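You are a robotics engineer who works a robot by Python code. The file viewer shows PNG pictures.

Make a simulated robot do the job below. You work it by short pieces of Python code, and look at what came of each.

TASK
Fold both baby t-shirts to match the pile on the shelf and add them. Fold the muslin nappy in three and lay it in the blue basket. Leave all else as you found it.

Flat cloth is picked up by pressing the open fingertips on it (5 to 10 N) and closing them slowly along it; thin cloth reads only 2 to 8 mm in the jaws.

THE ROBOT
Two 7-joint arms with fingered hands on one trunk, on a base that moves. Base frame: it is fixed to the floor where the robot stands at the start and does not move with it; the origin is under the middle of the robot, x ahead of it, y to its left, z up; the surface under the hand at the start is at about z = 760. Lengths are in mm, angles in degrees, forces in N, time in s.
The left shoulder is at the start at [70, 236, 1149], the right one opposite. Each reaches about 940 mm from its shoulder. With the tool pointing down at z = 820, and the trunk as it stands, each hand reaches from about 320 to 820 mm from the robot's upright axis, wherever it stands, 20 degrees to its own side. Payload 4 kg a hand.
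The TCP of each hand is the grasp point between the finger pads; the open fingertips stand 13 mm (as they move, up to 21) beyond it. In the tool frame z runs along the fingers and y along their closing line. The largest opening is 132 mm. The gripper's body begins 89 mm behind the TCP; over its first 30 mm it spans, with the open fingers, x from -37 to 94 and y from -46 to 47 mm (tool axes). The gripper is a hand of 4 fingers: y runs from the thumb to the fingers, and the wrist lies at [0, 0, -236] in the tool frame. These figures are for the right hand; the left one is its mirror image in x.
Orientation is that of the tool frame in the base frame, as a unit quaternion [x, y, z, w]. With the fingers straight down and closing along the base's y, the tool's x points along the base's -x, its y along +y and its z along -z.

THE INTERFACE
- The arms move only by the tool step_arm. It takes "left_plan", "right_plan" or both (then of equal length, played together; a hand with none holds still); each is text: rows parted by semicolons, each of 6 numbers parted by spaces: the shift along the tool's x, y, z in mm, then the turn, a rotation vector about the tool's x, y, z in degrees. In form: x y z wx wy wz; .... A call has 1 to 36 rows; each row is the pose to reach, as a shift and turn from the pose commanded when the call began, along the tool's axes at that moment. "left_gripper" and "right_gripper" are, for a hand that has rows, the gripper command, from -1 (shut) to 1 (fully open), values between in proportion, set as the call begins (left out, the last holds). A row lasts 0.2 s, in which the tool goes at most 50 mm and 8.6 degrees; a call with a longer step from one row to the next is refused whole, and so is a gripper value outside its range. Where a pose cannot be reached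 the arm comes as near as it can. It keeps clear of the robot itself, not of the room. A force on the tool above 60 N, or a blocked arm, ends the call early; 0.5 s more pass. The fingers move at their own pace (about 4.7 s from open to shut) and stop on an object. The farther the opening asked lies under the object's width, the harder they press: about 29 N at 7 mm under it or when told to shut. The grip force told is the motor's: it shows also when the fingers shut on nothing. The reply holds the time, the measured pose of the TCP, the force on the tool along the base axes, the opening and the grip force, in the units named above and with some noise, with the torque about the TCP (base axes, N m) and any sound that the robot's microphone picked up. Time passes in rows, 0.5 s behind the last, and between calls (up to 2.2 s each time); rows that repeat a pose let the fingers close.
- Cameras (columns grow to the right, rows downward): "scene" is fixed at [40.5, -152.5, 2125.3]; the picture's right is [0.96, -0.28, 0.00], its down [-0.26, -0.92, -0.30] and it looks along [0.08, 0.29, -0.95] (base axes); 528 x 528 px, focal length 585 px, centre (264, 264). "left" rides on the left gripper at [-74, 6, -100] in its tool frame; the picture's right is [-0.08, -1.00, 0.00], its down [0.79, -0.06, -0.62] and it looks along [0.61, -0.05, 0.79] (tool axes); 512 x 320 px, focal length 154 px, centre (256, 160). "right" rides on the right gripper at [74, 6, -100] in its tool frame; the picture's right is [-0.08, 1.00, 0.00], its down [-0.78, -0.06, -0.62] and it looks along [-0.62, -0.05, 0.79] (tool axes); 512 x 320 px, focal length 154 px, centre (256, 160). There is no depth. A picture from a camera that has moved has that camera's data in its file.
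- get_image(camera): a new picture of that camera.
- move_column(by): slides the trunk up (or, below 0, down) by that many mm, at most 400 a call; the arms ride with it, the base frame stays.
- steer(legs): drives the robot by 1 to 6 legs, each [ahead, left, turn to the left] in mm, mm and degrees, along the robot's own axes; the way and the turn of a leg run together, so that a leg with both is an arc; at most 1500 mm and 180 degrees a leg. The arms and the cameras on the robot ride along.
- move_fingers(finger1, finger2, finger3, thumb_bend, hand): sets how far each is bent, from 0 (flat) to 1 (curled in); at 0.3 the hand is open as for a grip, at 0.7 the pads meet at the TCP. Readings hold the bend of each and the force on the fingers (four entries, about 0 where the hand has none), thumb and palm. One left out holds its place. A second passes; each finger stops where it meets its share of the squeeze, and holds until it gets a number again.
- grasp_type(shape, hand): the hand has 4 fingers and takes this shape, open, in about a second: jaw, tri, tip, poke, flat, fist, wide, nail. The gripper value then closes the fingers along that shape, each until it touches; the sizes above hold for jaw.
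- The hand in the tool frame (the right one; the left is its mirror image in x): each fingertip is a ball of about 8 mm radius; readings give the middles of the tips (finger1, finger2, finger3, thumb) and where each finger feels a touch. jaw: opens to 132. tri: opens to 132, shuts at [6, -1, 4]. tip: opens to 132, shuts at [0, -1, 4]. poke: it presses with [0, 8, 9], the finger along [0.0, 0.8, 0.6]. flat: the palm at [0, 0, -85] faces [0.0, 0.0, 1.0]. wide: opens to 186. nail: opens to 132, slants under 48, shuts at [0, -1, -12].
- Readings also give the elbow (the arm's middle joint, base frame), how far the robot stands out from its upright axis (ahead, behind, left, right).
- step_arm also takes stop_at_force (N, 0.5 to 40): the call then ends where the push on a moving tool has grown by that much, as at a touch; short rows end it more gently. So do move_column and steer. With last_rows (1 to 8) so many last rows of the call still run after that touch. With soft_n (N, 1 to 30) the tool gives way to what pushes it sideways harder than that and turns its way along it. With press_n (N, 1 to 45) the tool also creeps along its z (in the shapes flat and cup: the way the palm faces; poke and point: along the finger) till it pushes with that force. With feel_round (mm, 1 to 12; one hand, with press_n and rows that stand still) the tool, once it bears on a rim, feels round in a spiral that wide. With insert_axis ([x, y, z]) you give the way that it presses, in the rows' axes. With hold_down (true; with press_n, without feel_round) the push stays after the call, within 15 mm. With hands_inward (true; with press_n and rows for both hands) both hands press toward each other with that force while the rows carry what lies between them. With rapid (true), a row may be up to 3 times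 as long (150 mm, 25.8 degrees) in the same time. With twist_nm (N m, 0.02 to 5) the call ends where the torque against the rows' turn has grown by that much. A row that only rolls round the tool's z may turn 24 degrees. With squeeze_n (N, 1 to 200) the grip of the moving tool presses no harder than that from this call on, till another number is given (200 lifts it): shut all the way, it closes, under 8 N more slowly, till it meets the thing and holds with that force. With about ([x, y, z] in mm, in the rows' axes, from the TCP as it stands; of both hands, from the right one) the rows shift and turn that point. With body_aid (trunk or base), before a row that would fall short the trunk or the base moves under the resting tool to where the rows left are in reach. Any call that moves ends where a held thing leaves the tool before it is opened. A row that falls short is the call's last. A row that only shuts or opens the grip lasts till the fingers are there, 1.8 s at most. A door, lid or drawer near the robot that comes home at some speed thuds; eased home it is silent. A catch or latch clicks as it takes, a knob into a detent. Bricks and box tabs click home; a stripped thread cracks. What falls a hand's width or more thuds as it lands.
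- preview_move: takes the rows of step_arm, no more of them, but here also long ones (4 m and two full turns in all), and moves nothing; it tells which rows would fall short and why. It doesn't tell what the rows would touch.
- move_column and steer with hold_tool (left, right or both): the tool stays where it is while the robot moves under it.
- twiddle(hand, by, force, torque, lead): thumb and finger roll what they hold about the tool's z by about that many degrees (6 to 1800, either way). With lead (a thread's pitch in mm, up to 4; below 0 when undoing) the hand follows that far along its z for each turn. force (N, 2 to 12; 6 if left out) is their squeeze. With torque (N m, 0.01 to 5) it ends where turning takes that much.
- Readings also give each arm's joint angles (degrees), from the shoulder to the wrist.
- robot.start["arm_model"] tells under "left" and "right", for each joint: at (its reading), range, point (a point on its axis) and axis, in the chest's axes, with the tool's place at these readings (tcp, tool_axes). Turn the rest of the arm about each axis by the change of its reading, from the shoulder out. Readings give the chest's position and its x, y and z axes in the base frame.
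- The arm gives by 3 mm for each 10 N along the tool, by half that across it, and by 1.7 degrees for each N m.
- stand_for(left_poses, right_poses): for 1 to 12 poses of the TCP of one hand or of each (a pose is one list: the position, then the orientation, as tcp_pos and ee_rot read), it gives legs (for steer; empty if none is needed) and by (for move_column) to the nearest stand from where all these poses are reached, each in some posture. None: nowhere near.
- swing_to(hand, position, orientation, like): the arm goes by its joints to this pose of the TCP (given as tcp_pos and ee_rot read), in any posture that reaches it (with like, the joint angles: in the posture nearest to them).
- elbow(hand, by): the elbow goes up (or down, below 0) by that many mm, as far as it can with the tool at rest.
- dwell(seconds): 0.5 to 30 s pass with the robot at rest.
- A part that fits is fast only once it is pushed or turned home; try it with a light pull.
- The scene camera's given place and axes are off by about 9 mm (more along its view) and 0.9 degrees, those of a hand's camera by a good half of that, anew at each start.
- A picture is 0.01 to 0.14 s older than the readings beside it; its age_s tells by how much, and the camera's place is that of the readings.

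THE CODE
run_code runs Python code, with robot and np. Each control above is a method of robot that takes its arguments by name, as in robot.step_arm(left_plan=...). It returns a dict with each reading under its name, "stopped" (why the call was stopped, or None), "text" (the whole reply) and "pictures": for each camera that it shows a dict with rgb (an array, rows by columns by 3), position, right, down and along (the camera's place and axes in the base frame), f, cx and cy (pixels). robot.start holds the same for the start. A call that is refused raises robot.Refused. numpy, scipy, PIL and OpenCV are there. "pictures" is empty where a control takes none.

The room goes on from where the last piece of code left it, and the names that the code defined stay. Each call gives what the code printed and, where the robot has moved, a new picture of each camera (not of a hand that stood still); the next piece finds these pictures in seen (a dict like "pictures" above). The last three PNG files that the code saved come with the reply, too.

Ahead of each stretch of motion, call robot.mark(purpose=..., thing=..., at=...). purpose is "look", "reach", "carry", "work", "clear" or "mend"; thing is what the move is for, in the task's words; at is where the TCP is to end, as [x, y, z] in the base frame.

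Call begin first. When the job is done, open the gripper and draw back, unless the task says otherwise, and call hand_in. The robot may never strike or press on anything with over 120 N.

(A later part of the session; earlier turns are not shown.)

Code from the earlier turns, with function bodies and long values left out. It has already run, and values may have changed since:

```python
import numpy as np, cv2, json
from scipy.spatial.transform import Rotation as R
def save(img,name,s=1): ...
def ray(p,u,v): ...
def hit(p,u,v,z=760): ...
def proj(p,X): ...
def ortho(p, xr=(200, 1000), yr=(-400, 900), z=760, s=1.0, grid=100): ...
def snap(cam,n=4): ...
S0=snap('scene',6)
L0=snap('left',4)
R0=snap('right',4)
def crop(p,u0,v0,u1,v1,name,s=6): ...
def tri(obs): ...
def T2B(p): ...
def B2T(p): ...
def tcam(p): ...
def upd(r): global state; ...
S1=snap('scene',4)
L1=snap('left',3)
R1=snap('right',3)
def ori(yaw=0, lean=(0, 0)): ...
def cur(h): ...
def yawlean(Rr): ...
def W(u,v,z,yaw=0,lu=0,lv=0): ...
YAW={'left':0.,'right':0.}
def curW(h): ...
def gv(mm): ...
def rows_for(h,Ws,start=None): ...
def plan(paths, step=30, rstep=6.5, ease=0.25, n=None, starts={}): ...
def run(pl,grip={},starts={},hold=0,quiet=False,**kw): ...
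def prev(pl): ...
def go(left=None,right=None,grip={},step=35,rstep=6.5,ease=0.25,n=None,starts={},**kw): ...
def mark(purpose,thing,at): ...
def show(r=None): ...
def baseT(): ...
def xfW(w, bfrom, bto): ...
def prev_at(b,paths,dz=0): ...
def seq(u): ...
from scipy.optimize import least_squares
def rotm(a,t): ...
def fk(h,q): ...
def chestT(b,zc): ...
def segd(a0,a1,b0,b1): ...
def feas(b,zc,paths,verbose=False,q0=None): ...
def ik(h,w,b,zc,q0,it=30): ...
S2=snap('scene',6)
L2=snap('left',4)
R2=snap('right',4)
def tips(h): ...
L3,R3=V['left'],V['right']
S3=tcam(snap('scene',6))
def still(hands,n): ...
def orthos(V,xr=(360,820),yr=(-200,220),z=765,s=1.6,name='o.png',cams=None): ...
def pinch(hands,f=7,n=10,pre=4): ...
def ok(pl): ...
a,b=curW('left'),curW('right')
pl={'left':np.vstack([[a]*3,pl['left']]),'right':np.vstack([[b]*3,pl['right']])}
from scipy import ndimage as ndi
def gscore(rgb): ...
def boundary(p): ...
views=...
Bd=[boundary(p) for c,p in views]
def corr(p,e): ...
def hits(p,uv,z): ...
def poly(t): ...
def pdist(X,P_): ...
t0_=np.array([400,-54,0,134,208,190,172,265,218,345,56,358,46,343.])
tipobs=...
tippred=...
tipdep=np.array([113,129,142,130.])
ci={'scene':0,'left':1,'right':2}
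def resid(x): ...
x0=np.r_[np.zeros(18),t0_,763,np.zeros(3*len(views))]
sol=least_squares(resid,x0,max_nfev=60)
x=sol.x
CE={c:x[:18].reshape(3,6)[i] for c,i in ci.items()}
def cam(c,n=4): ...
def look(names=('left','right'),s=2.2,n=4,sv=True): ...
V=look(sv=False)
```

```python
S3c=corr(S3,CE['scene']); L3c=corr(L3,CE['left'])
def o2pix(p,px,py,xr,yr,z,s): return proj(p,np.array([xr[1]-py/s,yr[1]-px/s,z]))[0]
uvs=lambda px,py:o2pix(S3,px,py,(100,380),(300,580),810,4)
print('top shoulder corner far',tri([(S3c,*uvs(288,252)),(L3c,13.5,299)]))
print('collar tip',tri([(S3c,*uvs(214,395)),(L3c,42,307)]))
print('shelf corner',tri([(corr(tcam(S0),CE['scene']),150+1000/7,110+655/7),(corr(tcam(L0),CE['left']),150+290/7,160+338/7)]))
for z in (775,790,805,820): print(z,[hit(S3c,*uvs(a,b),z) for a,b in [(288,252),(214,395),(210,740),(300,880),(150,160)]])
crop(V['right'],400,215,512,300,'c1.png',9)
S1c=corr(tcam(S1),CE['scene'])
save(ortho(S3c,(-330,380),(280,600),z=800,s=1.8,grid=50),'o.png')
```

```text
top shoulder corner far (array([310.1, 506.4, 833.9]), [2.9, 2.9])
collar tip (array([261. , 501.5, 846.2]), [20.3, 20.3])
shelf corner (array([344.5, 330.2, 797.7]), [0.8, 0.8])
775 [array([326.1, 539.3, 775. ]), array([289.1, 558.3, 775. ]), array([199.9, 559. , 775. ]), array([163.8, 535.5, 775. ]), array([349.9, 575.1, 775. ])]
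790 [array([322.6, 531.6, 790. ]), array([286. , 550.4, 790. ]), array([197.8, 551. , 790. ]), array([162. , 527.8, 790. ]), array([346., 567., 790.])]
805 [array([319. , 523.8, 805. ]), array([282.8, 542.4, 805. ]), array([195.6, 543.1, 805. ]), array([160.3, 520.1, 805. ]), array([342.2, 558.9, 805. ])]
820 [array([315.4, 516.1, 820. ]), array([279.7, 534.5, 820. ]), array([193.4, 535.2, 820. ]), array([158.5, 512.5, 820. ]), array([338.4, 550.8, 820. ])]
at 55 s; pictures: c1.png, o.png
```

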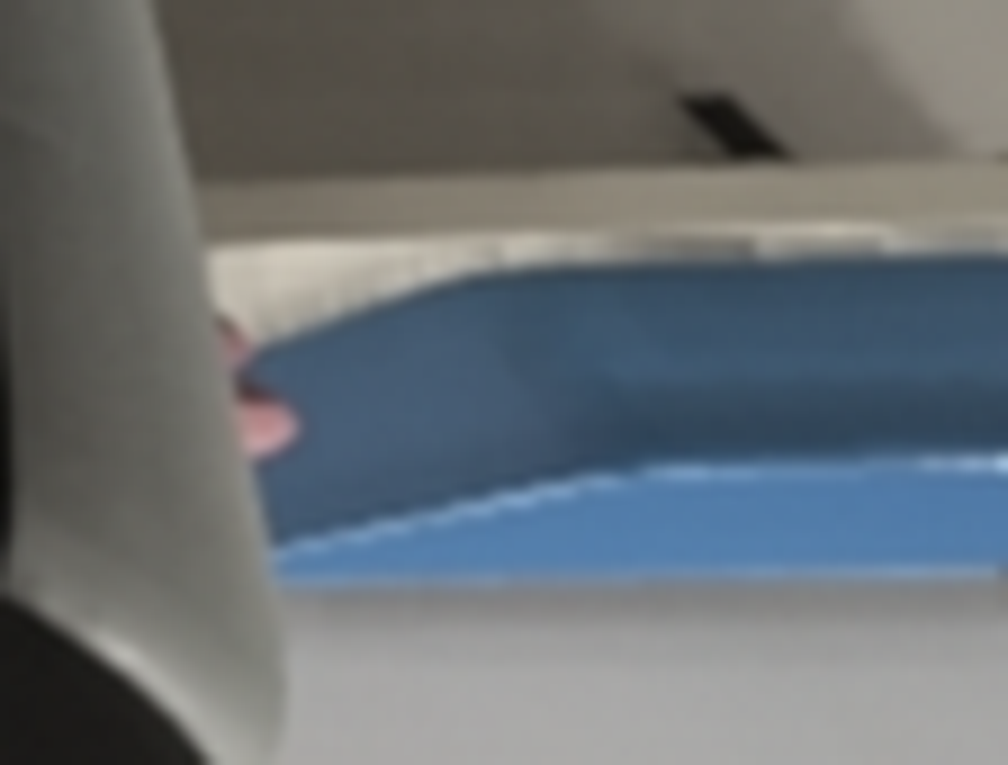

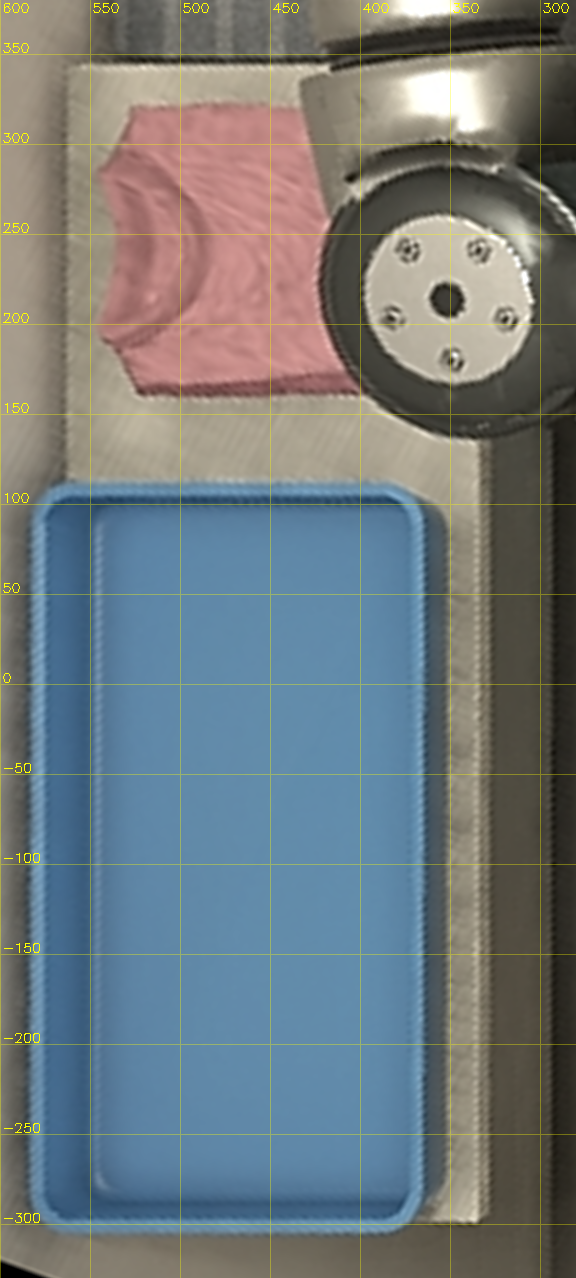

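```python
pl=plan({'left':[W(570,97,784,90,2,5)],'right':[W(570,-30,784,90,2,-5)]},step=16)
if ok(pl):
    mark('reach','green baby t-shirt',[570,97,780])
    run(pl,quiet=True)
    mark('work','green baby t-shirt',[570,97,778])
    r=pinch(['left','right'],f=8,n=12,pre=5)
    V=look()
```

```text
touch [('left', array([570.7,  96.4, 778. ]), 6.7), ('right', array([570.1, -28.8, 777.1]), 8.0)]
t 63.2 stopped None base [95.7, -23.2, 12.2]
  left [570.7  95.8 775.4  90.4   1.9   4.9] F [ 1.2  0.5 10. ] w 10.2 gf 28.5 elb [ 461.  363. 1184.] j [  99.   34. -113.  108.  -66.    4.  -17.]
  right [570.6 -28.5 775.2  90.5   1.9  -5.4] F [ 2.9 -0.2  6.5] w 10.7 gf 29.0 elb [ 496. -290. 1238.] j [ 108.    6. -125.   99.  -49.   14.    2.]
["left joints allow a turn about the tool's z of: [160.0, -190.0]", "right joints allow a turn about the tool's z of: [180.0, -180.0]"]
at 63 s; pictures: scene, right, left, left.png, right.png
```

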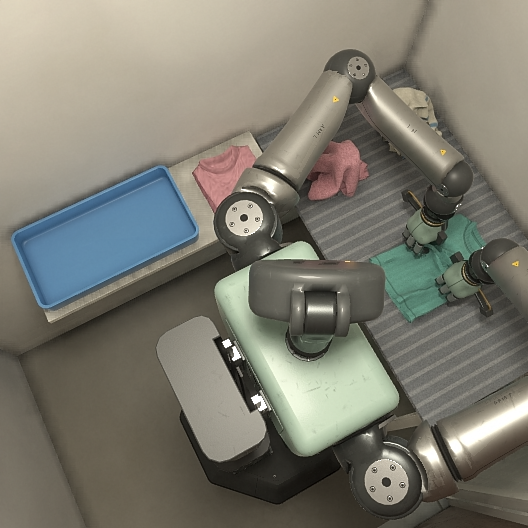

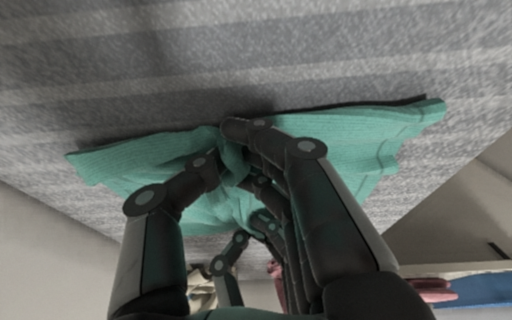

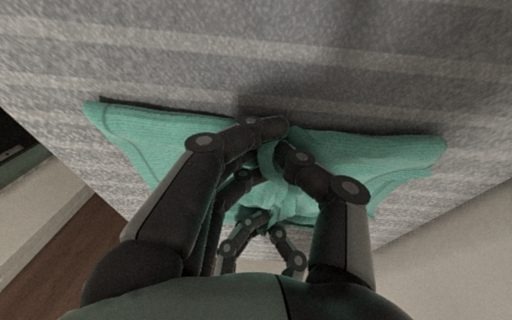

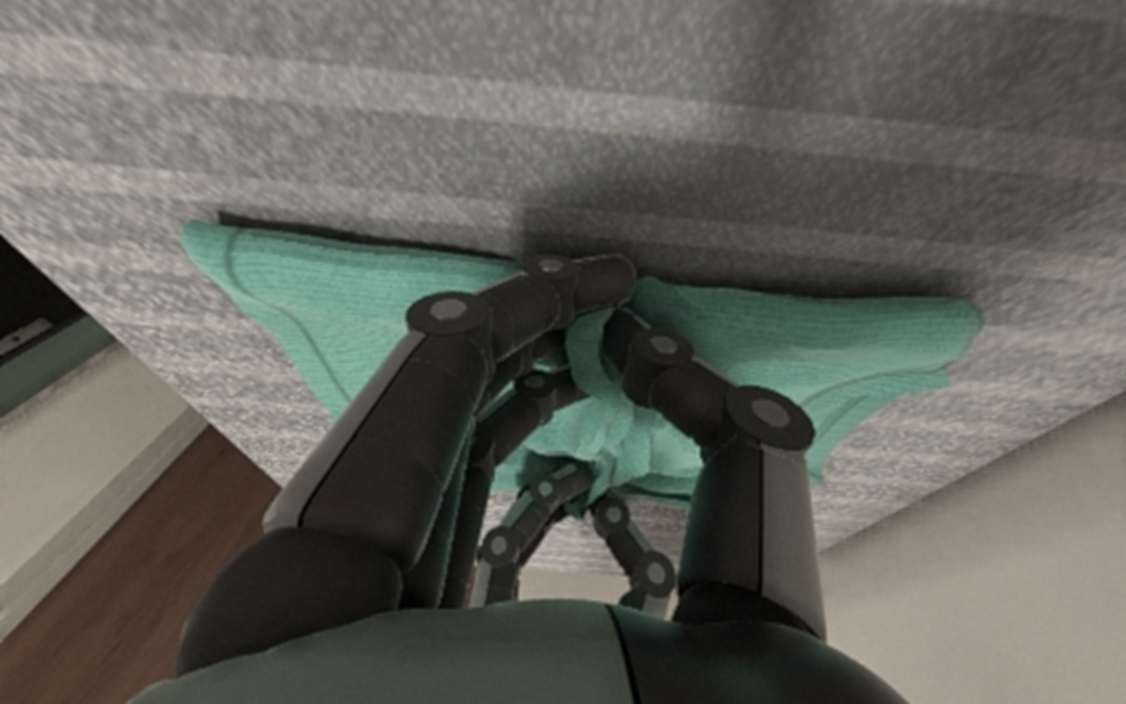

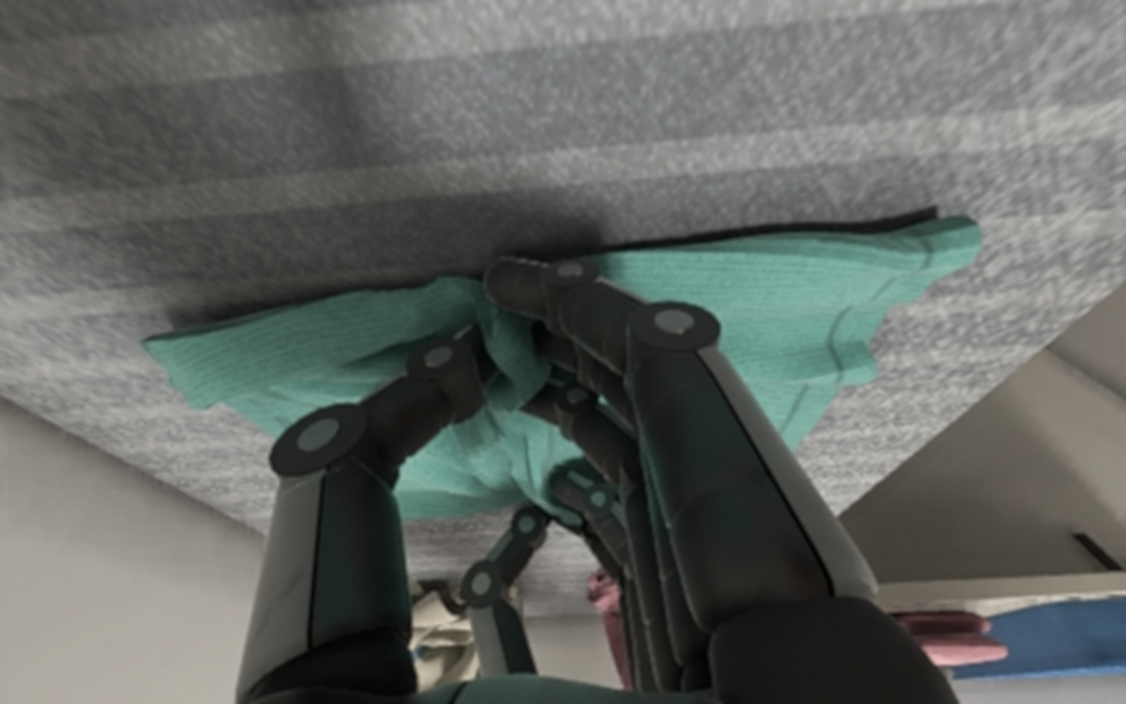

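```python
def pileseq(h,top=838):
    u=175 if h=='left' else 299; lu=-5 if h=='left' else 5
    return [W(u,470,top+200,180,lu,-25),W(u,520,top+175,180,lu,-28),W(u,450,top+100,180,lu,-28),W(u,372,top+24,180,lu,-28)]
res=[]
for bu in (30,80,120):
  for bv in (-140,-90,-40):
    if np.hypot(365-bu,-250-bv)<325: continue
    for ph in (50,62,75,90):
      for dz in (0,100,200):
        res.append(((bu,bv,ph,dz),feas((bu,bv,ph),1148.5+dz,{'left':pileseq('left'),'right':pileseq('right')})))
for r_ in sorted([x for x in res if x[1][0]<3],key=lambda x:-x[1][1])[:14]: print(r_)
for r_ in [x for x in res if x[1][0]<3 and x[0][3]==0]: print(r_)
```

```text
((30, -140, 75, 0), (np.float64(0.0), 22, 140))
((30, -140, 75, 200), (np.float64(0.0), 22, 140))
((30, -140, 75, 100), (np.float64(0.0), 21, 140))
((30, -140, 62, 200), (np.float64(0.0), 20, 140))
((30, -140, 62, 0), (np.float64(0.0), 19, 140))
((30, -140, 62, 100), (np.float64(0.0), 19, 140))
((80, -90, 75, 100), (np.float64(0.0), 19, 140))
((80, -90, 75, 200), (np.float64(0.0), 19, 140))
((80, -90, 90, 200), (np.float64(0.0), 19, 140))
((30, -90, 75, 100), (np.float64(0.0), 18, 140))
((30, -90, 75, 200), (np.float64(0.0), 18, 140))
((30, -90, 62, 0), (np.float64(0.0), 17, 140))
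((30, -90, 62, 100), (np.float64(0.0), 17, 140))
((30, -90, 62, 200), (np.float64(0.0), 17, 140))
((30, -140, 50, 0), (np.float64(0.1), 4, 140))
((30, -140, 62, 0), (np.float64(0.0), 19, 140))
((30, -140, 75, 0), (np.float64(0.0), 22, 140))
((30, -140, 90, 0), (np.float64(0.0), 9, 140))
((30, -90, 50, 0), (np.float64(0.0), 7, 140))
((30, -90, 62, 0), (np.float64(0.0), 17, 140))
((30, -90, 75, 0), (np.float64(0.1), 16, 140))
((30, -90, 90, 0), (np.float64(0.0), 5, 140))
((30, -40, 50, 0), (np.float64(0.1), 3, 140))
((30, -40, 62, 0), (np.float64(0.0), 12, 140))
((30, -40, 75, 0), (np.float64(0.0), 7, 140))
((80, -90, 62, 0), (np.float64(0.0), 9, 140))
((80, -90, 75, 0), (np.float64(0.0), 16, 140))
((80, -90, 90, 0), (np.float64(0.0), 4, 140))
((80, -40, 62, 0), (np.float64(0.0), 4, 140))
((80, -40, 75, 0), (np.float64(0.0), 6, 140))
at 63 s; pictures: none, as the robot has not moved
```

```python
BS=(50,-100,70); bn=baseT()
tg={h:xfW(W(u,440,1040,180,lu,-25),BS,bn) for h,u,lu in (('left',175,-5),('right',299,5))}
print(tg)
pl=plan({'left':[W(571,96,860,90,0,5),W(575,95,960,90,-6,5),tg['left']],'right':[W(571,-28.5,860,90,0,-5),W(575,-29,960,90,-6,-5),tg['right']]},step=20)
print([round(np.linalg.norm(a[:3]-b[:3])) for a,b in zip(pl['left'],pl['right'])])
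if ok(pl):
    mark('carry','green baby t-shirt',tg['left'])
    r=run(pl); V=look(('left','right','scene'))
```

```text
{'left': array([ 638.8,   24.3, 1040. ,  110. ,  -25.2,   -3.9]), 'right': array([ 681.2,  -92.2, 1040. ,  110. ,  -21.8,  -13.2])}
[124, 124, 124, 124, 124, 124, 124, 124, 124, 124, 124, 124, 124, 123, 123, 122, 122, 122, 122, 123, 123, 124, 124]
t 68.7 stopped None base [95.7, -23.1, 12.2]
  left [ 638.3   23.  1036.6  109.9  -25.3   -3.8] F [-0.3 -0.3 -1.1] w 6.2 gf 29.5 elb [ 398.  261. 1393.] j [ 138.   16. -116.  111.  -68.   14.   22.]
  right [ 681.2  -93.1 1035.8  109.7  -21.4  -12.9] F [-0.5  1.1 -0.3] w 7.4 gf 29.2 elb [ 402. -397. 1368.] j [ 135.   24. -120.  105.  -52.   17.  -25.]
["left joints allow a turn about the tool's z of: [200.0, -150.0]", "right joints allow a turn about the tool's z of: [200.0, -160.0]"]
at 69 s; pictures: scene, right, left, left.png, right.png, scene.png
```

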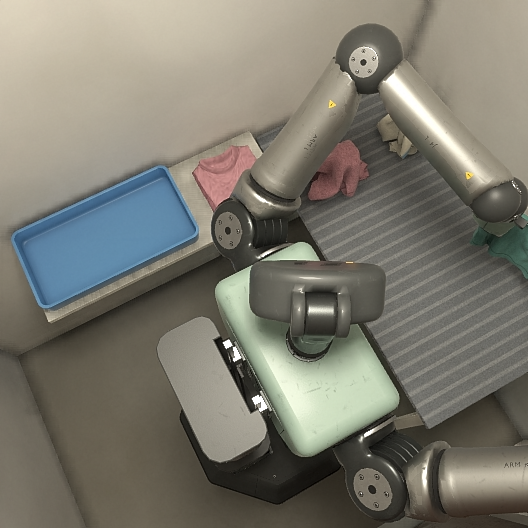

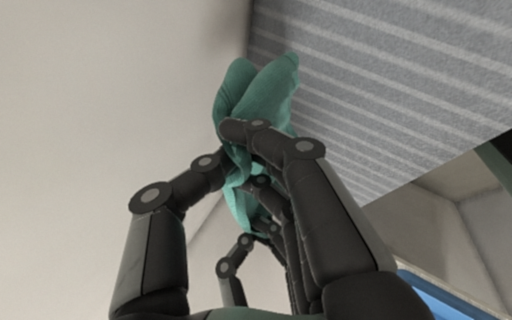

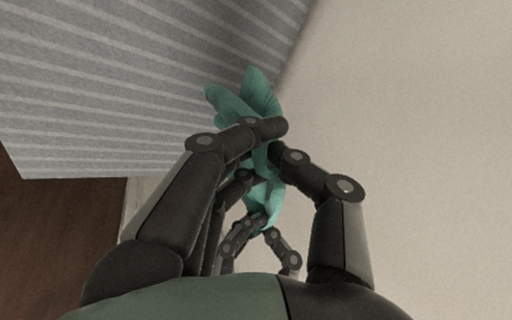

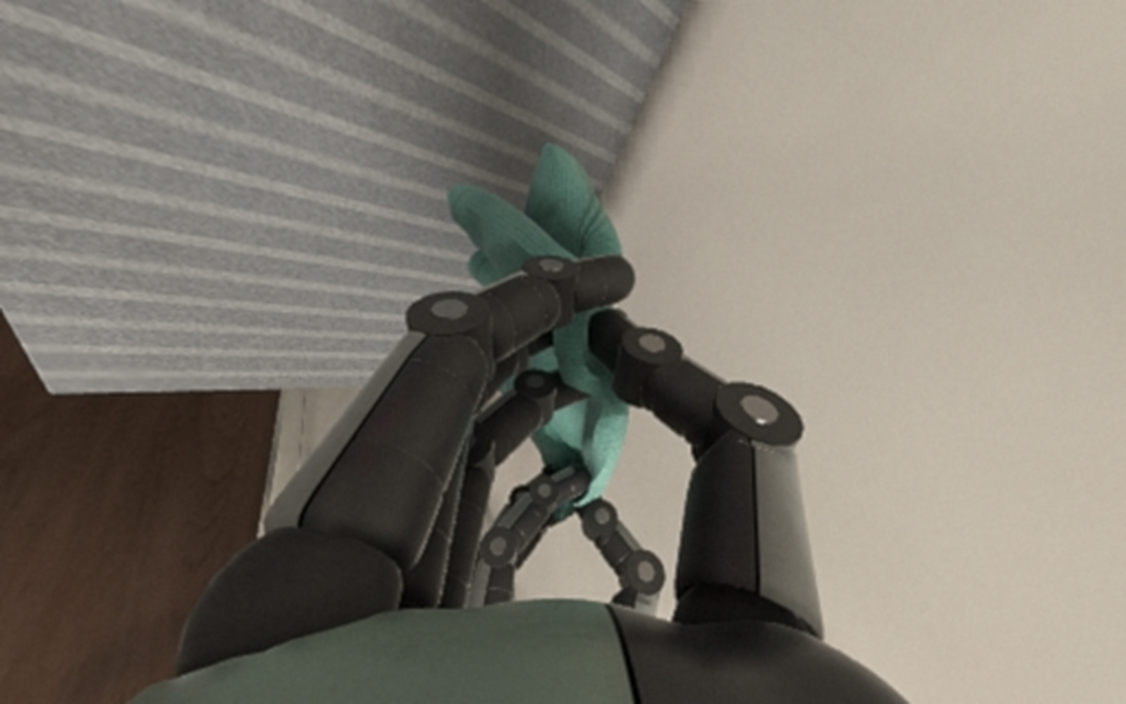

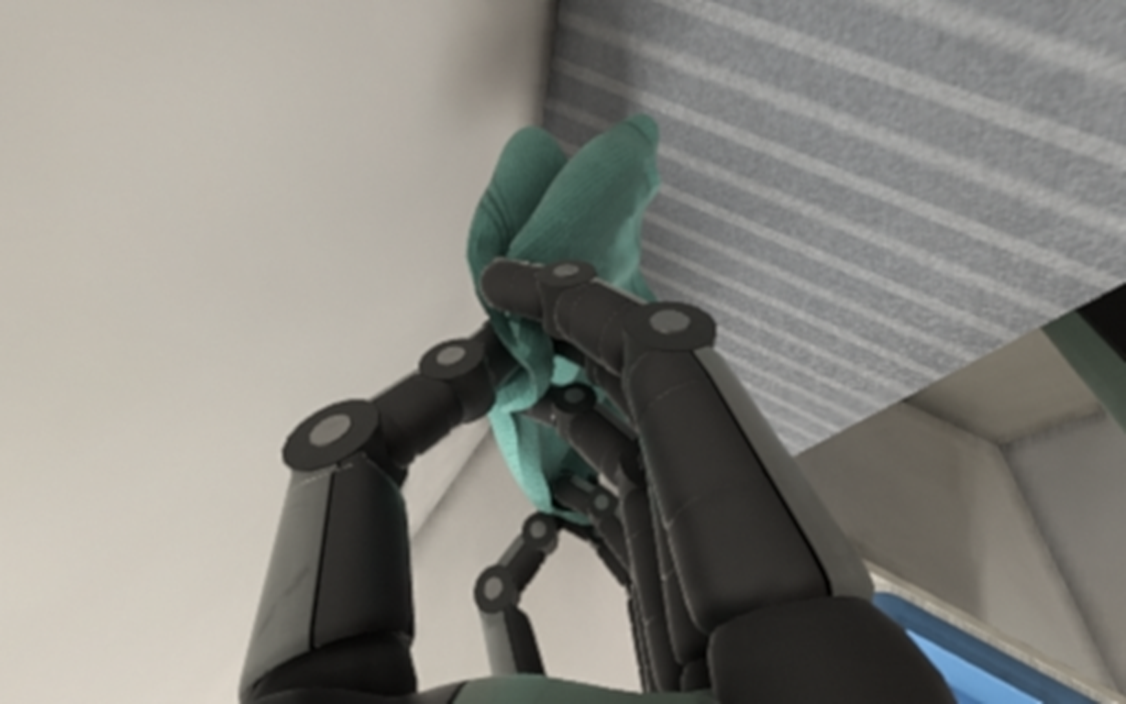

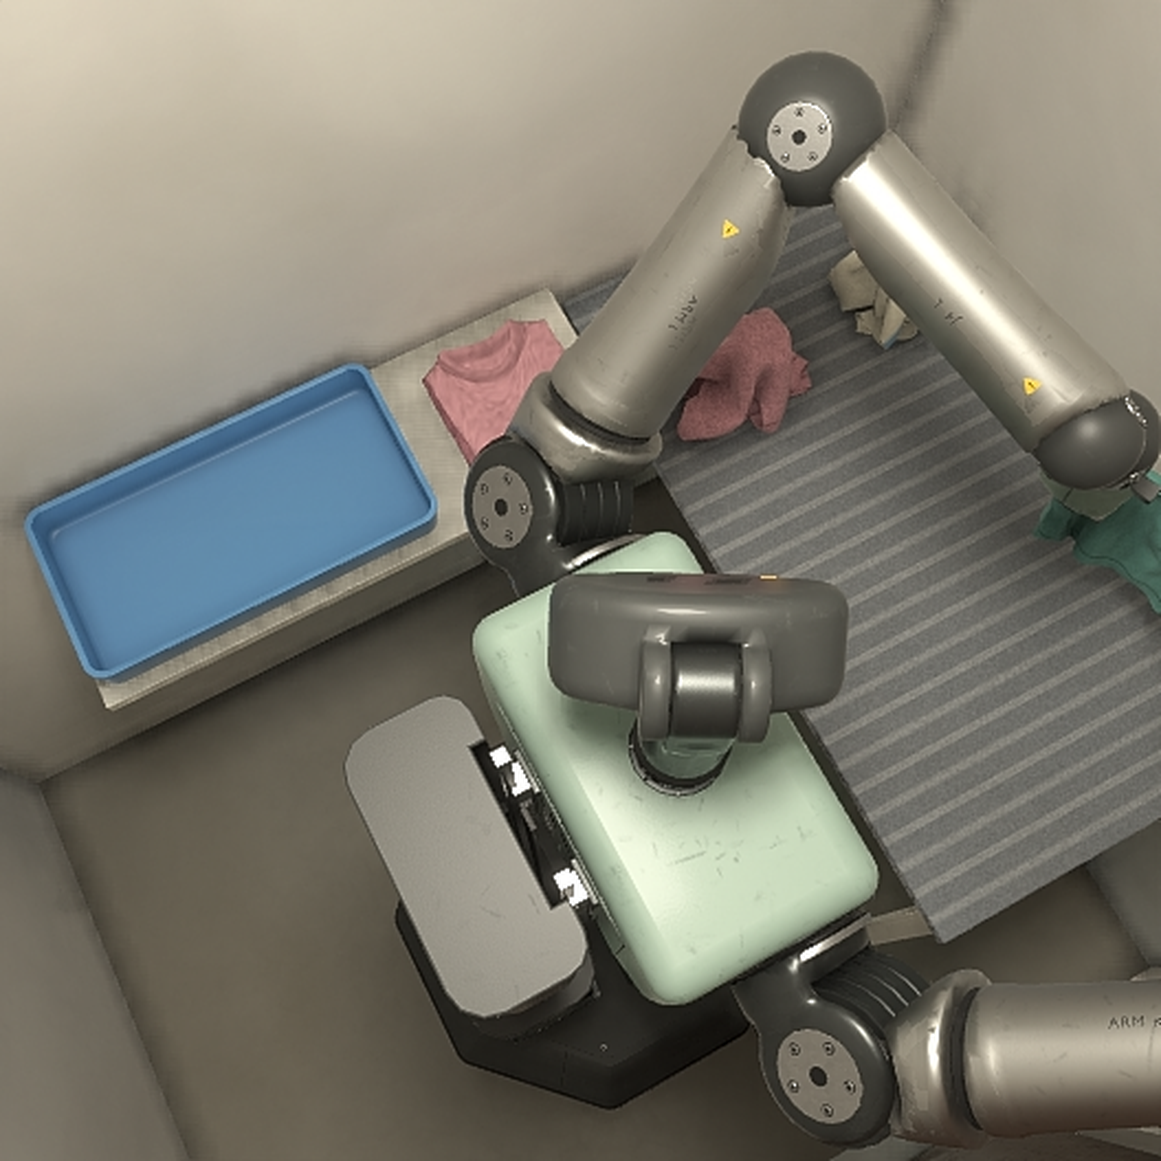

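```python
def leg_to(b):
    bn=baseT(); th=np.radians(b[2]-bn[2]); a=np.radians(bn[2]); d=np.array(b[:2])-bn[:2]
    d=np.array([[np.cos(a),np.sin(a)],[-np.sin(a),np.cos(a)]])@d
    M=np.eye(2) if abs(th)<1e-4 else np.array([[np.sin(th),-(1-np.cos(th))],[1-np.cos(th),np.sin(th)]])/th
    l=np.linalg.solve(M,d); return [round(float(l[0]),1),round(float(l[1]),1),round(float(np.degrees(th)),1)]
def drive(b,**kw):
    l=leg_to(b); h0=baseT()[2]; r=upd(robot.steer(legs=[l],**kw))
    held=kw.get('hold_tool','')
    for h in YAW:
        if held not in (h,'both'): YAW[h]+=baseT()[2]-h0
    show(r); print('base',baseT()); return r
mark('carry','green baby t-shirt',[175,440,1040])
r=drive(BS); V=look(('left','right','scene'))
```

```text
t 72.9 stopped None base [72.5, -87.0, 82.6]
  left [ 171.9  439.3 1036.2  180.2   -4.8  -24.9] F [ 0.3 -0.2 -1.2] w 6.1 gf 28.8 elb [-132.  292. 1393.] j [ 138.   16. -116.  111.  -69.   14.   21.]
  right [ 295.8  440.7 1035.6  180.     4.9  -24.6] F [-1.3  0.1 -0.1] w 6.1 gf 28.8 elb [ 488.   77. 1368.] j [ 135.   24. -120.  105.  -52.   17.  -25.]
base [  52.5 -100.4   70.4]
at 74 s; pictures: scene, right, left, left.png, right.png, scene.png
```

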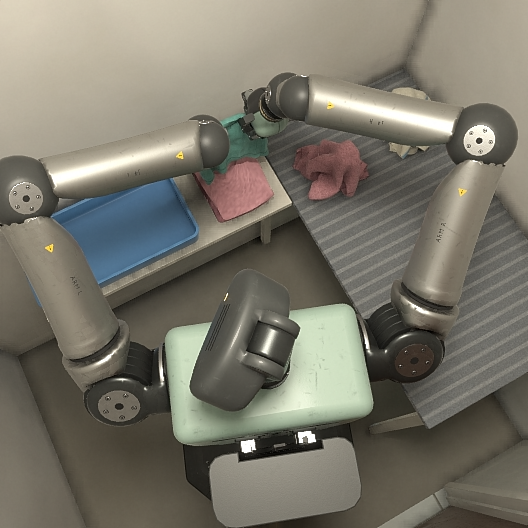

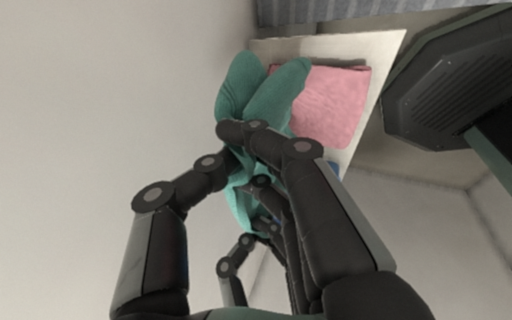

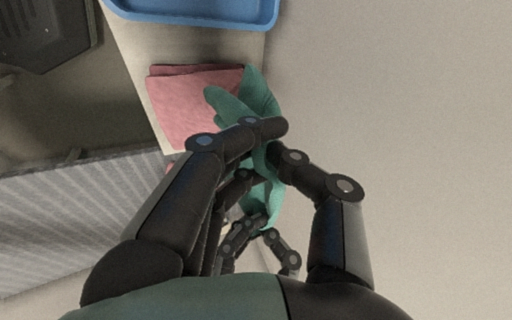

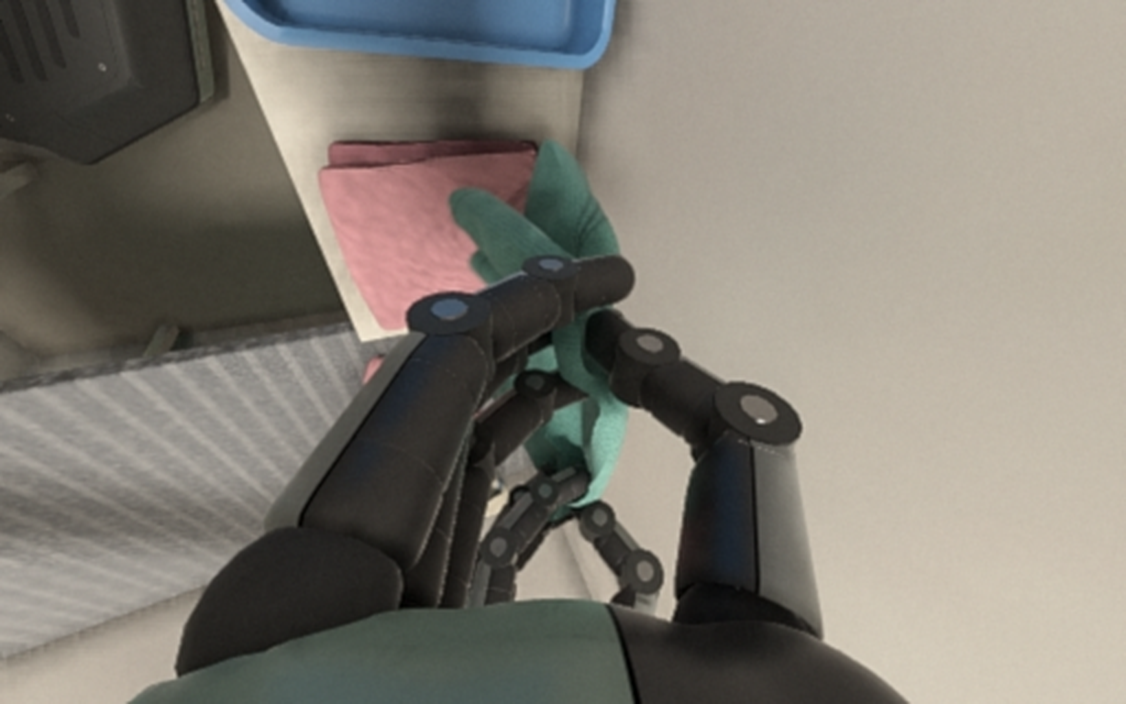

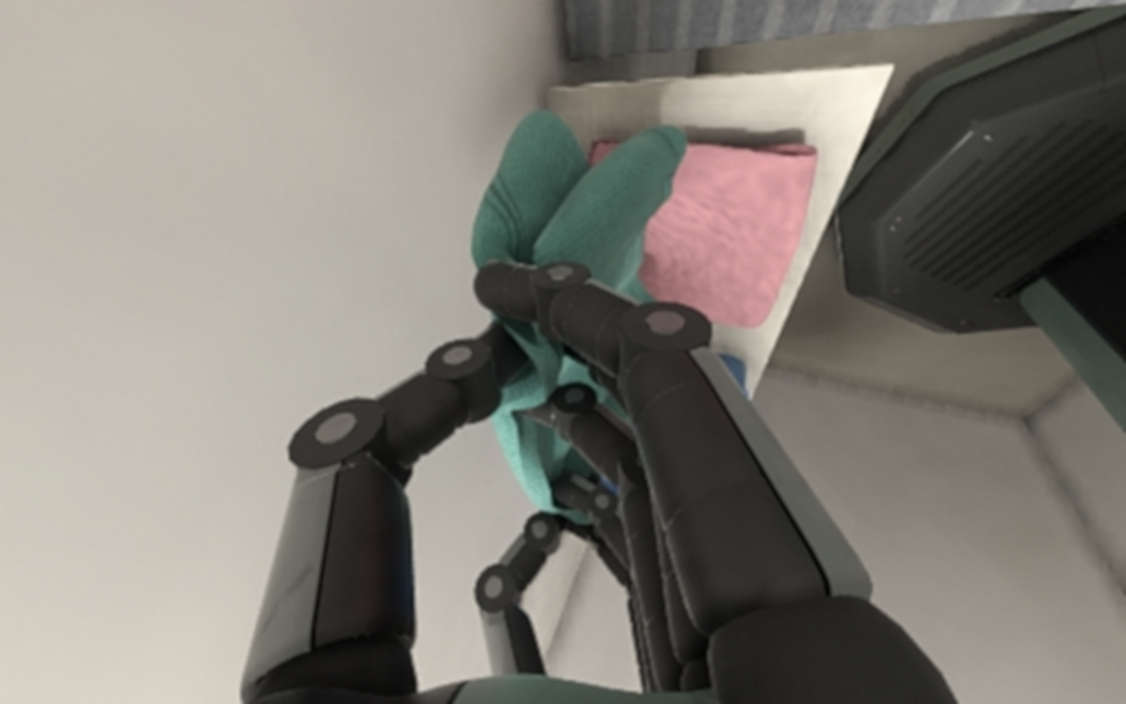

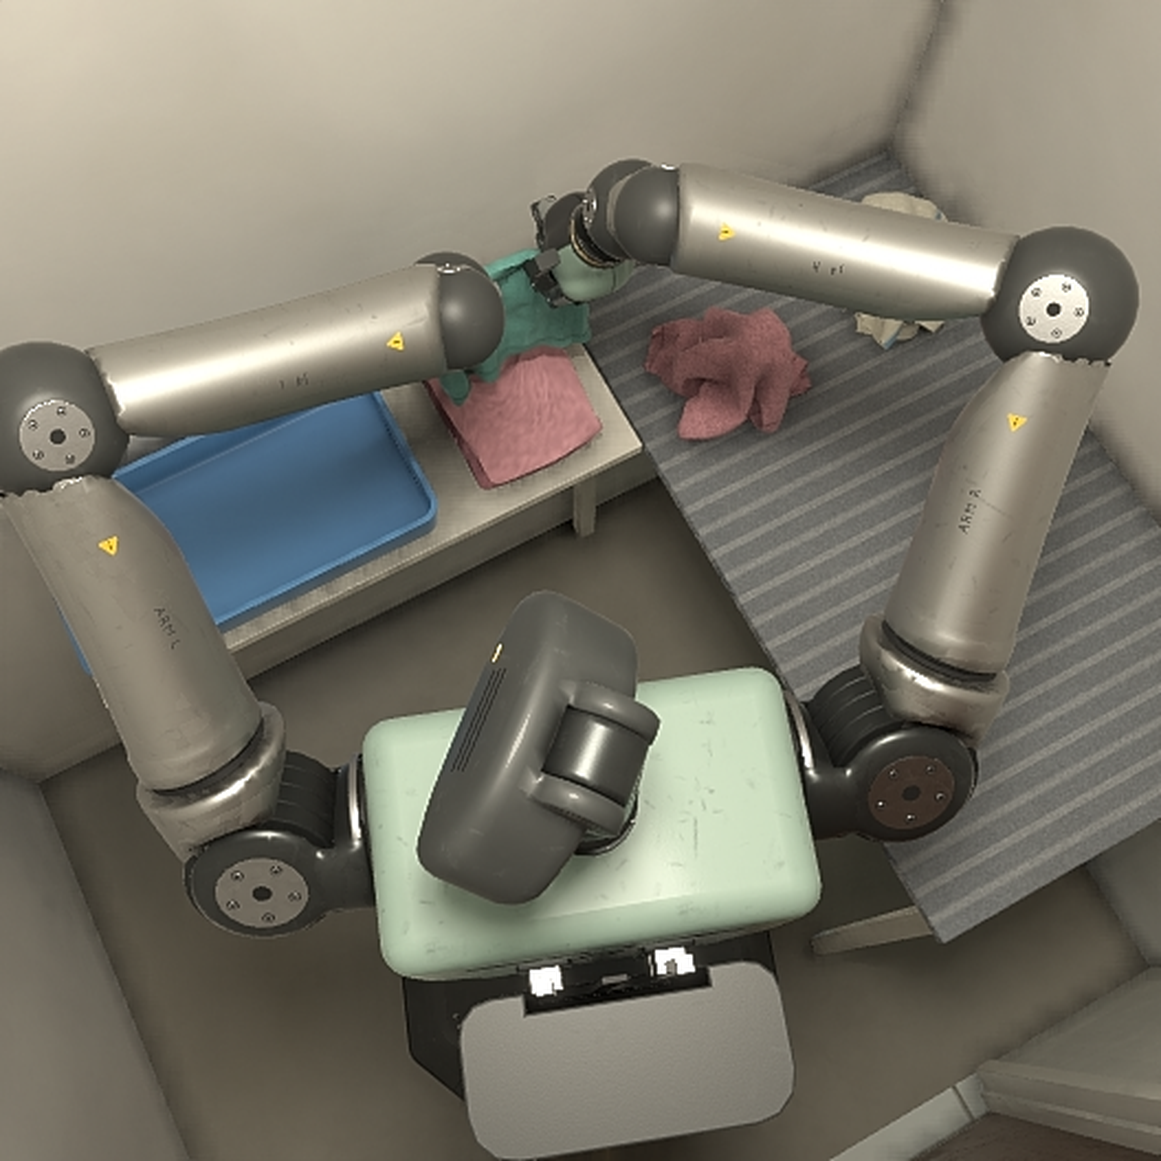

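```python
def T3(*obs,s=2.2): return tri([(V[c],u/s,v/s) for c,u,v in obs])
print('pile front-left',T3(('left',321,171),('right',758,326),('scene',484,482)))
print('pile front-right',T3(('left',386,330),('right',815,153),('scene',601,430)))
print('shelf corner',T3(('left',361,340),('right',893,66),('scene',642,446)))
print('shelf back corner',tri([(V['right'],548/2.2,89/2.2),(S3c,627/2.5,328/2.5)]))
print('hem L',T3(('left',455,190),('scene',457,402)))
print('hem R',T3(('right',682,132),('scene',588,338)))
for z in (880,900): print(z,'shoulders',hit(V['left'],552/2.2,142/2.2,z),hit(V['right'],543/2.2,111/2.2,z))
orthos(V,(80,380),(290,590),838,1.5)
crop(V['scene'],180,100,300,230,'c1.png',8)
```

```text
pile front-left (array([167.4, 356.3, 844.3]), [3.5, 5.1, 7.1])
pile front-right (array([303.7, 358.6, 840.7]), [3.7, 1.3, 2.6])
shelf corner (array([339.8, 331.5, 806.4]), [1.5, 1.6, 1.7])
shelf back corner (array([339.7, 542.1, 826.9]), [2.1, 2.1])
hem L (array([168.2, 429.4, 902.7]), [2.0, 2.0])
hem R (array([327.2, 428.9, 905.1]), [2.5, 2.5])
880 shoulders [146.9 498.3 880. ] [335.3 517.8 880. ]
900 shoulders [142.3 489.5 900. ] [338.7 507.2 900. ]
at 74 s; pictures: o.png, c1.png
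```

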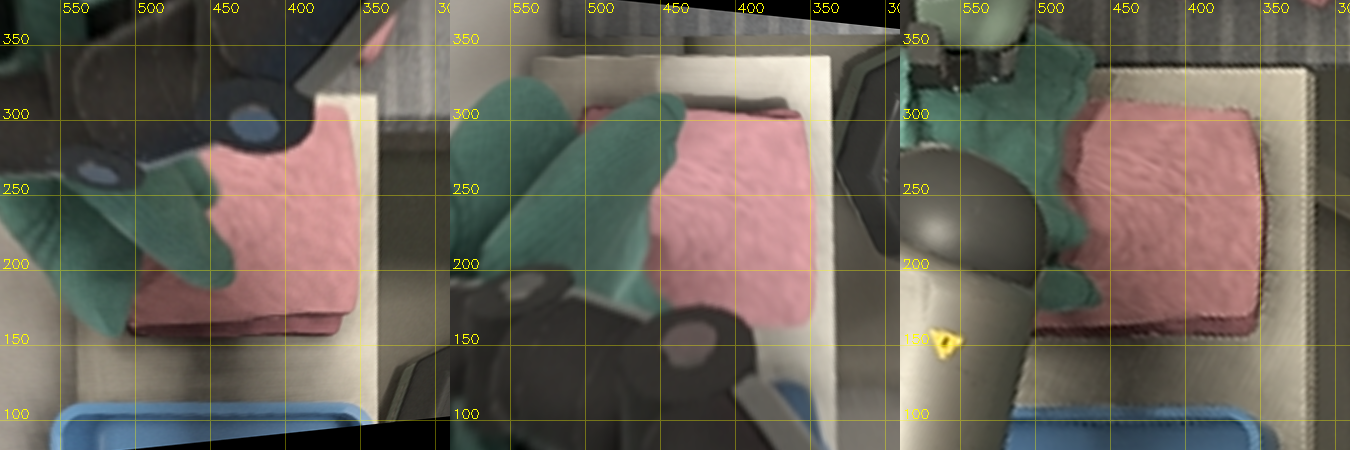

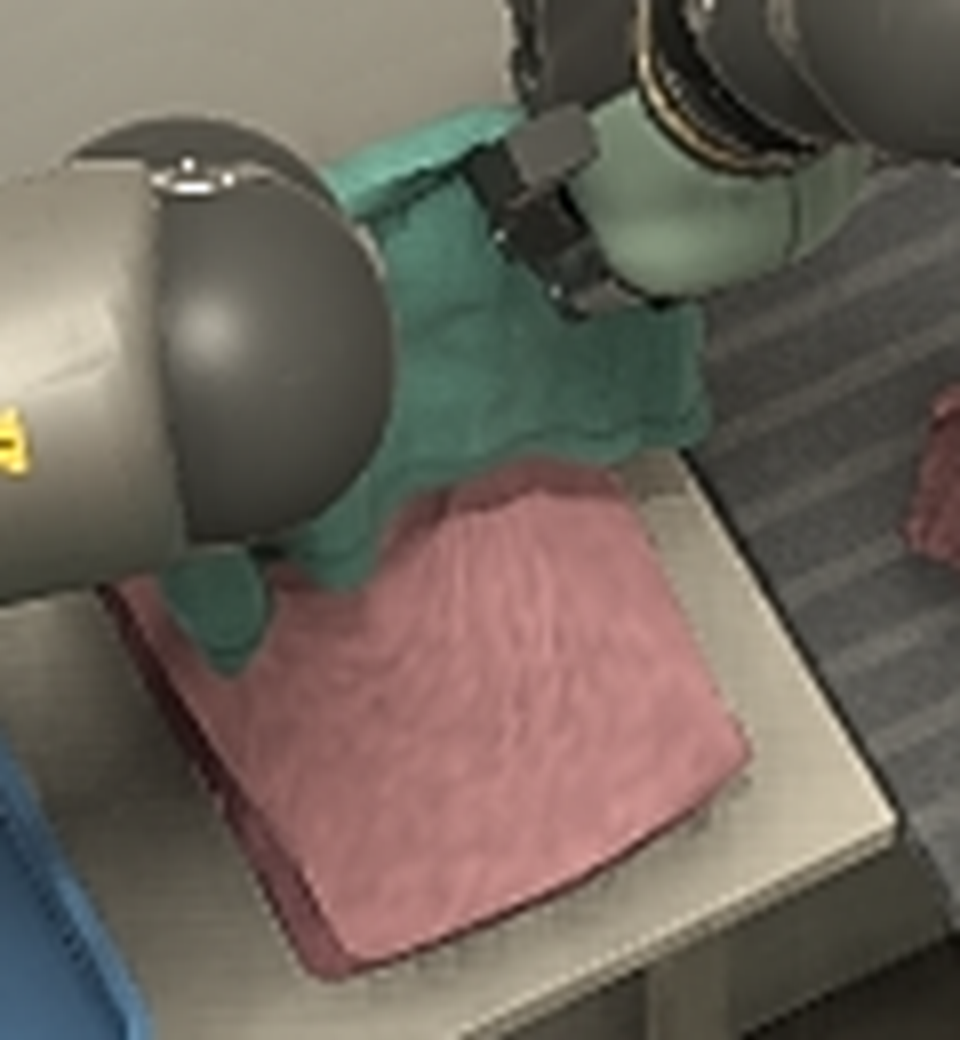

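```python
V=look(sv=False,n=8)
def enh(img,g=0.8): return (255*(img/255.)**g).astype(np.uint8)
save(enh(V['right']['rgb'][40:200,190:330]),'c1.png',7.5)
save(enh(V['left']['rgb'][50:210,185:325]),'c2.png',7.5)
for z in (870,885,900,920,950): print(z,'shoulders',hit(V['left'],552/2.2,142/2.2,z),hit(V['right'],543/2.2,111/2.2,z))
```

```text
870 shoulders [149.2 502.8 870. ] [333.7 523.  870. ]
885 shoulders [145.8 496.2 885. ] [336.2 515.  885. ]
900 shoulders [142.3 489.6 900. ] [338.7 507.  900. ]
920 shoulders [137.8 480.8 920. ] [342.  496.4 920. ]
950 shoulders [131.  467.6 950. ] [347.  480.4 950. ]
at 75 s; pictures: c1.png, c2.png
```

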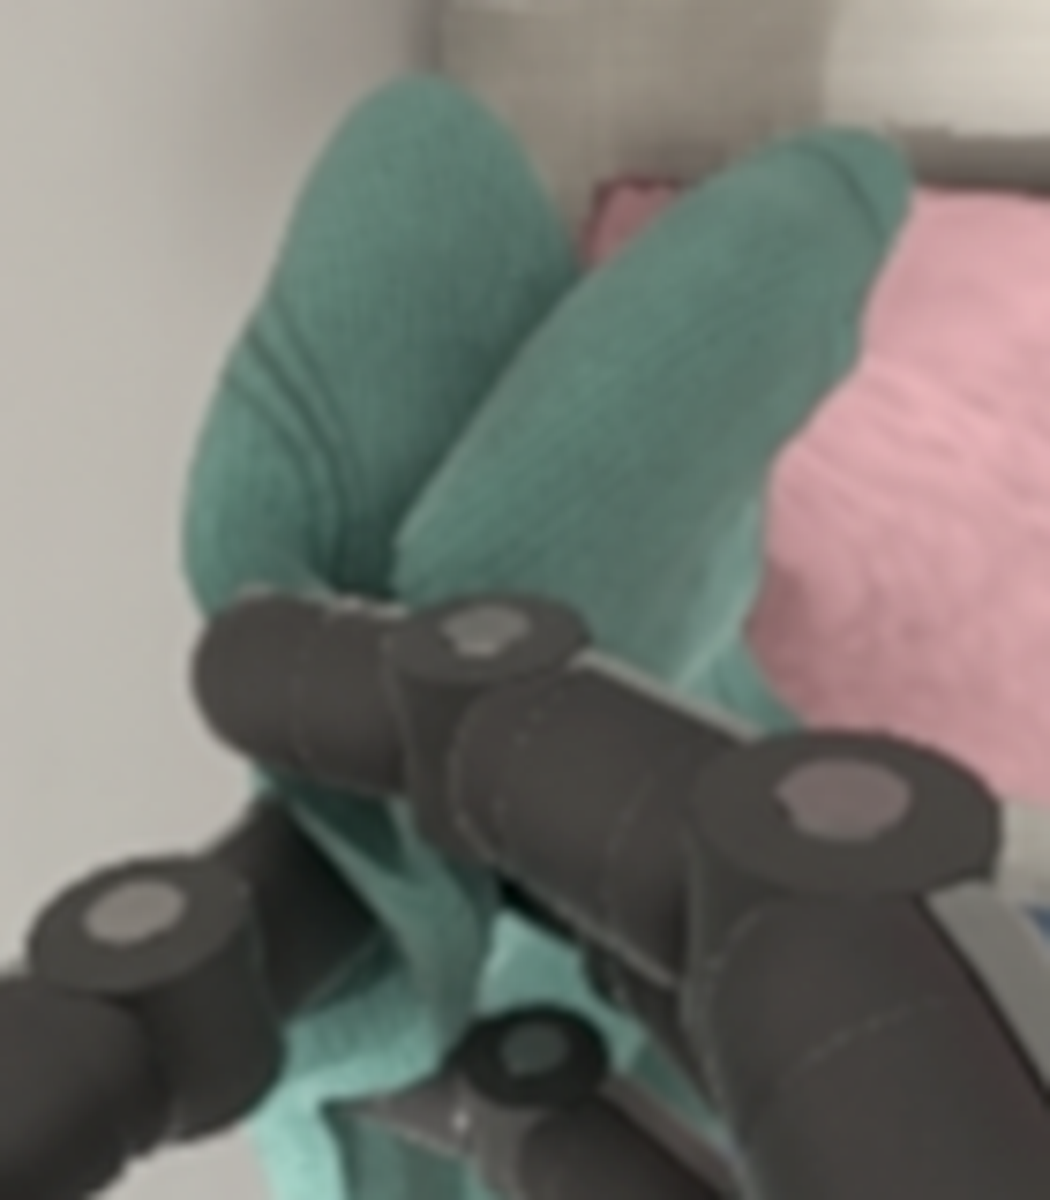

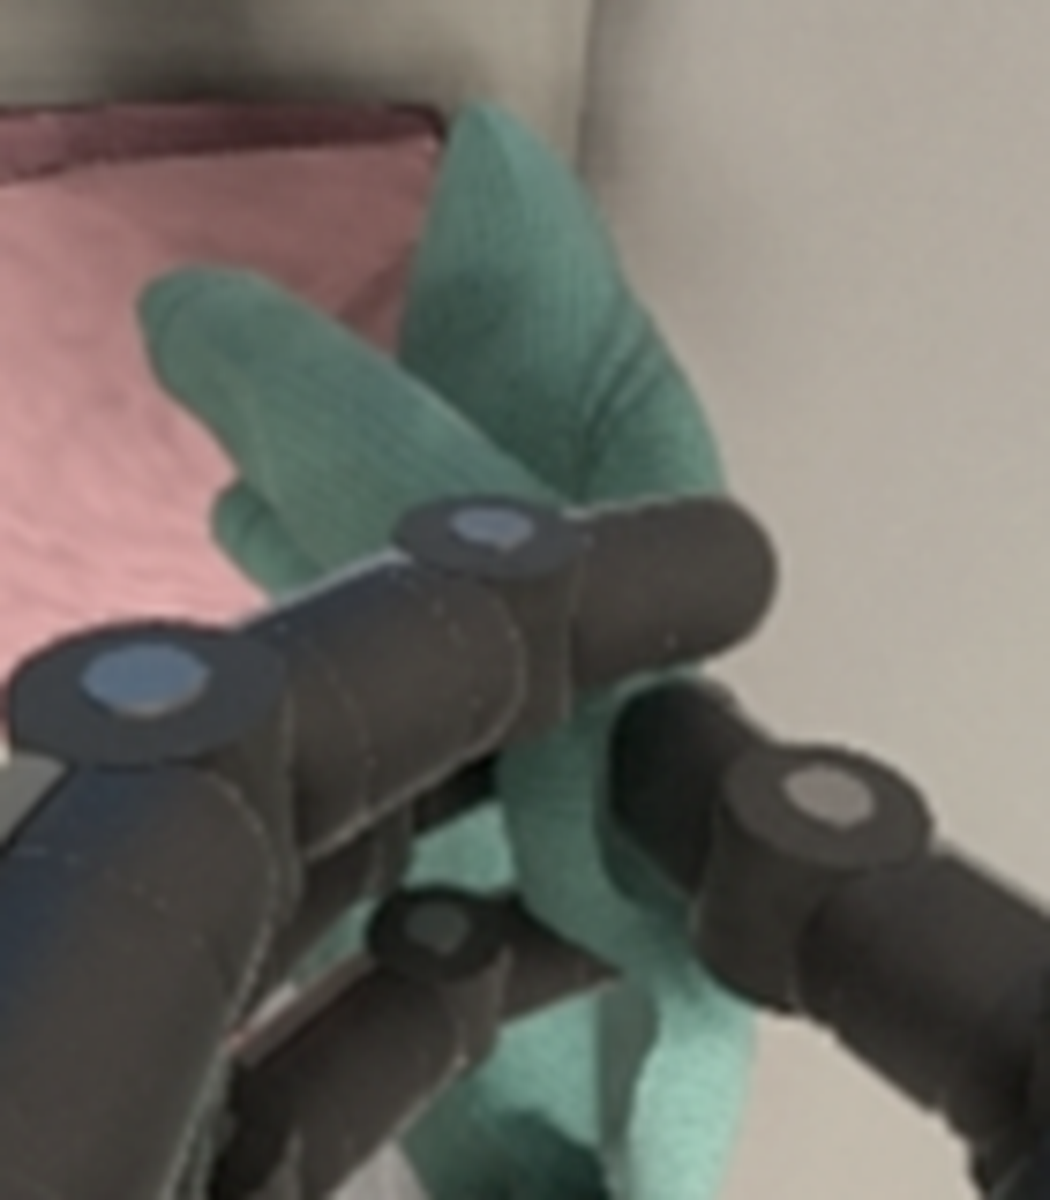

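```python
BT=(88,0,0)
mark('mend','green baby t-shirt',[640,66,1036])
r=drive(BT)
pl=plan({'left':[W(625,62,960,90,-15,5),W(612,62,925,90,-12,5),W(565,62,865,90,-12,5),W(515,62,792,90,-12,5)],
         'right':[W(625,-62,960,90,-15,-5),W(612,-62,925,90,-12,-5),W(565,-62,865,90,-12,-5),W(515,-62,792,90,-12,-5)]},step=20)
if ok(pl):
    mark('mend','green baby t-shirt',[515,62,792])
    r=run(pl); V=look(); orthos(V,(380,780),(-160,160),768,1.45)
```

```text
t 78.0 stopped None base [79.1, 15.7, 12.3]
  left [ 634.5   65.6 1036.7  109.8  -25.1   -4. ] F [-0.3 -0.3 -0.7] w 5.9 gf 28.7 elb [ 395.  302. 1393.] j [ 138.   16. -115.  111.  -69.   14.   22.]
  right [ 677.4  -50.5 1036.1  109.7  -21.5  -13. ] F [-0.5  0.9  0.1] w 6.1 gf 29.4 elb [ 399. -354. 1368.] j [ 135.   24. -120.  105.  -52.   17.  -25.]
base [80.6 -1.4  0.1]
t 82.4 stopped None base [79.0, 15.6, 12.4]
  left [515.2  62.1 791.9  90.1 -12.    5.1] F [-0.4 -0.6 -0.2] w 5.6 gf 28.9 elb [ 474.  320. 1261.] j [ 112.   18. -126.  127.  -53.  -11.   12.]
  right [515.2 -61.6 791.3  90.1 -12.   -5.3] F [-0.1  1.   0.5] w 6.1 gf 29.0 elb [ 475. -319. 1261.] j [ 112.   18. -126.  127.  -53.  -11.   12.]
["left joints allow a turn about the tool's z of: [190.0, -160.0]", "right joints allow a turn about the tool's z of: [160.0, -190.0]"]
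at 82 s; pictures: scene, right, left, left.png, right.png, o.png
```

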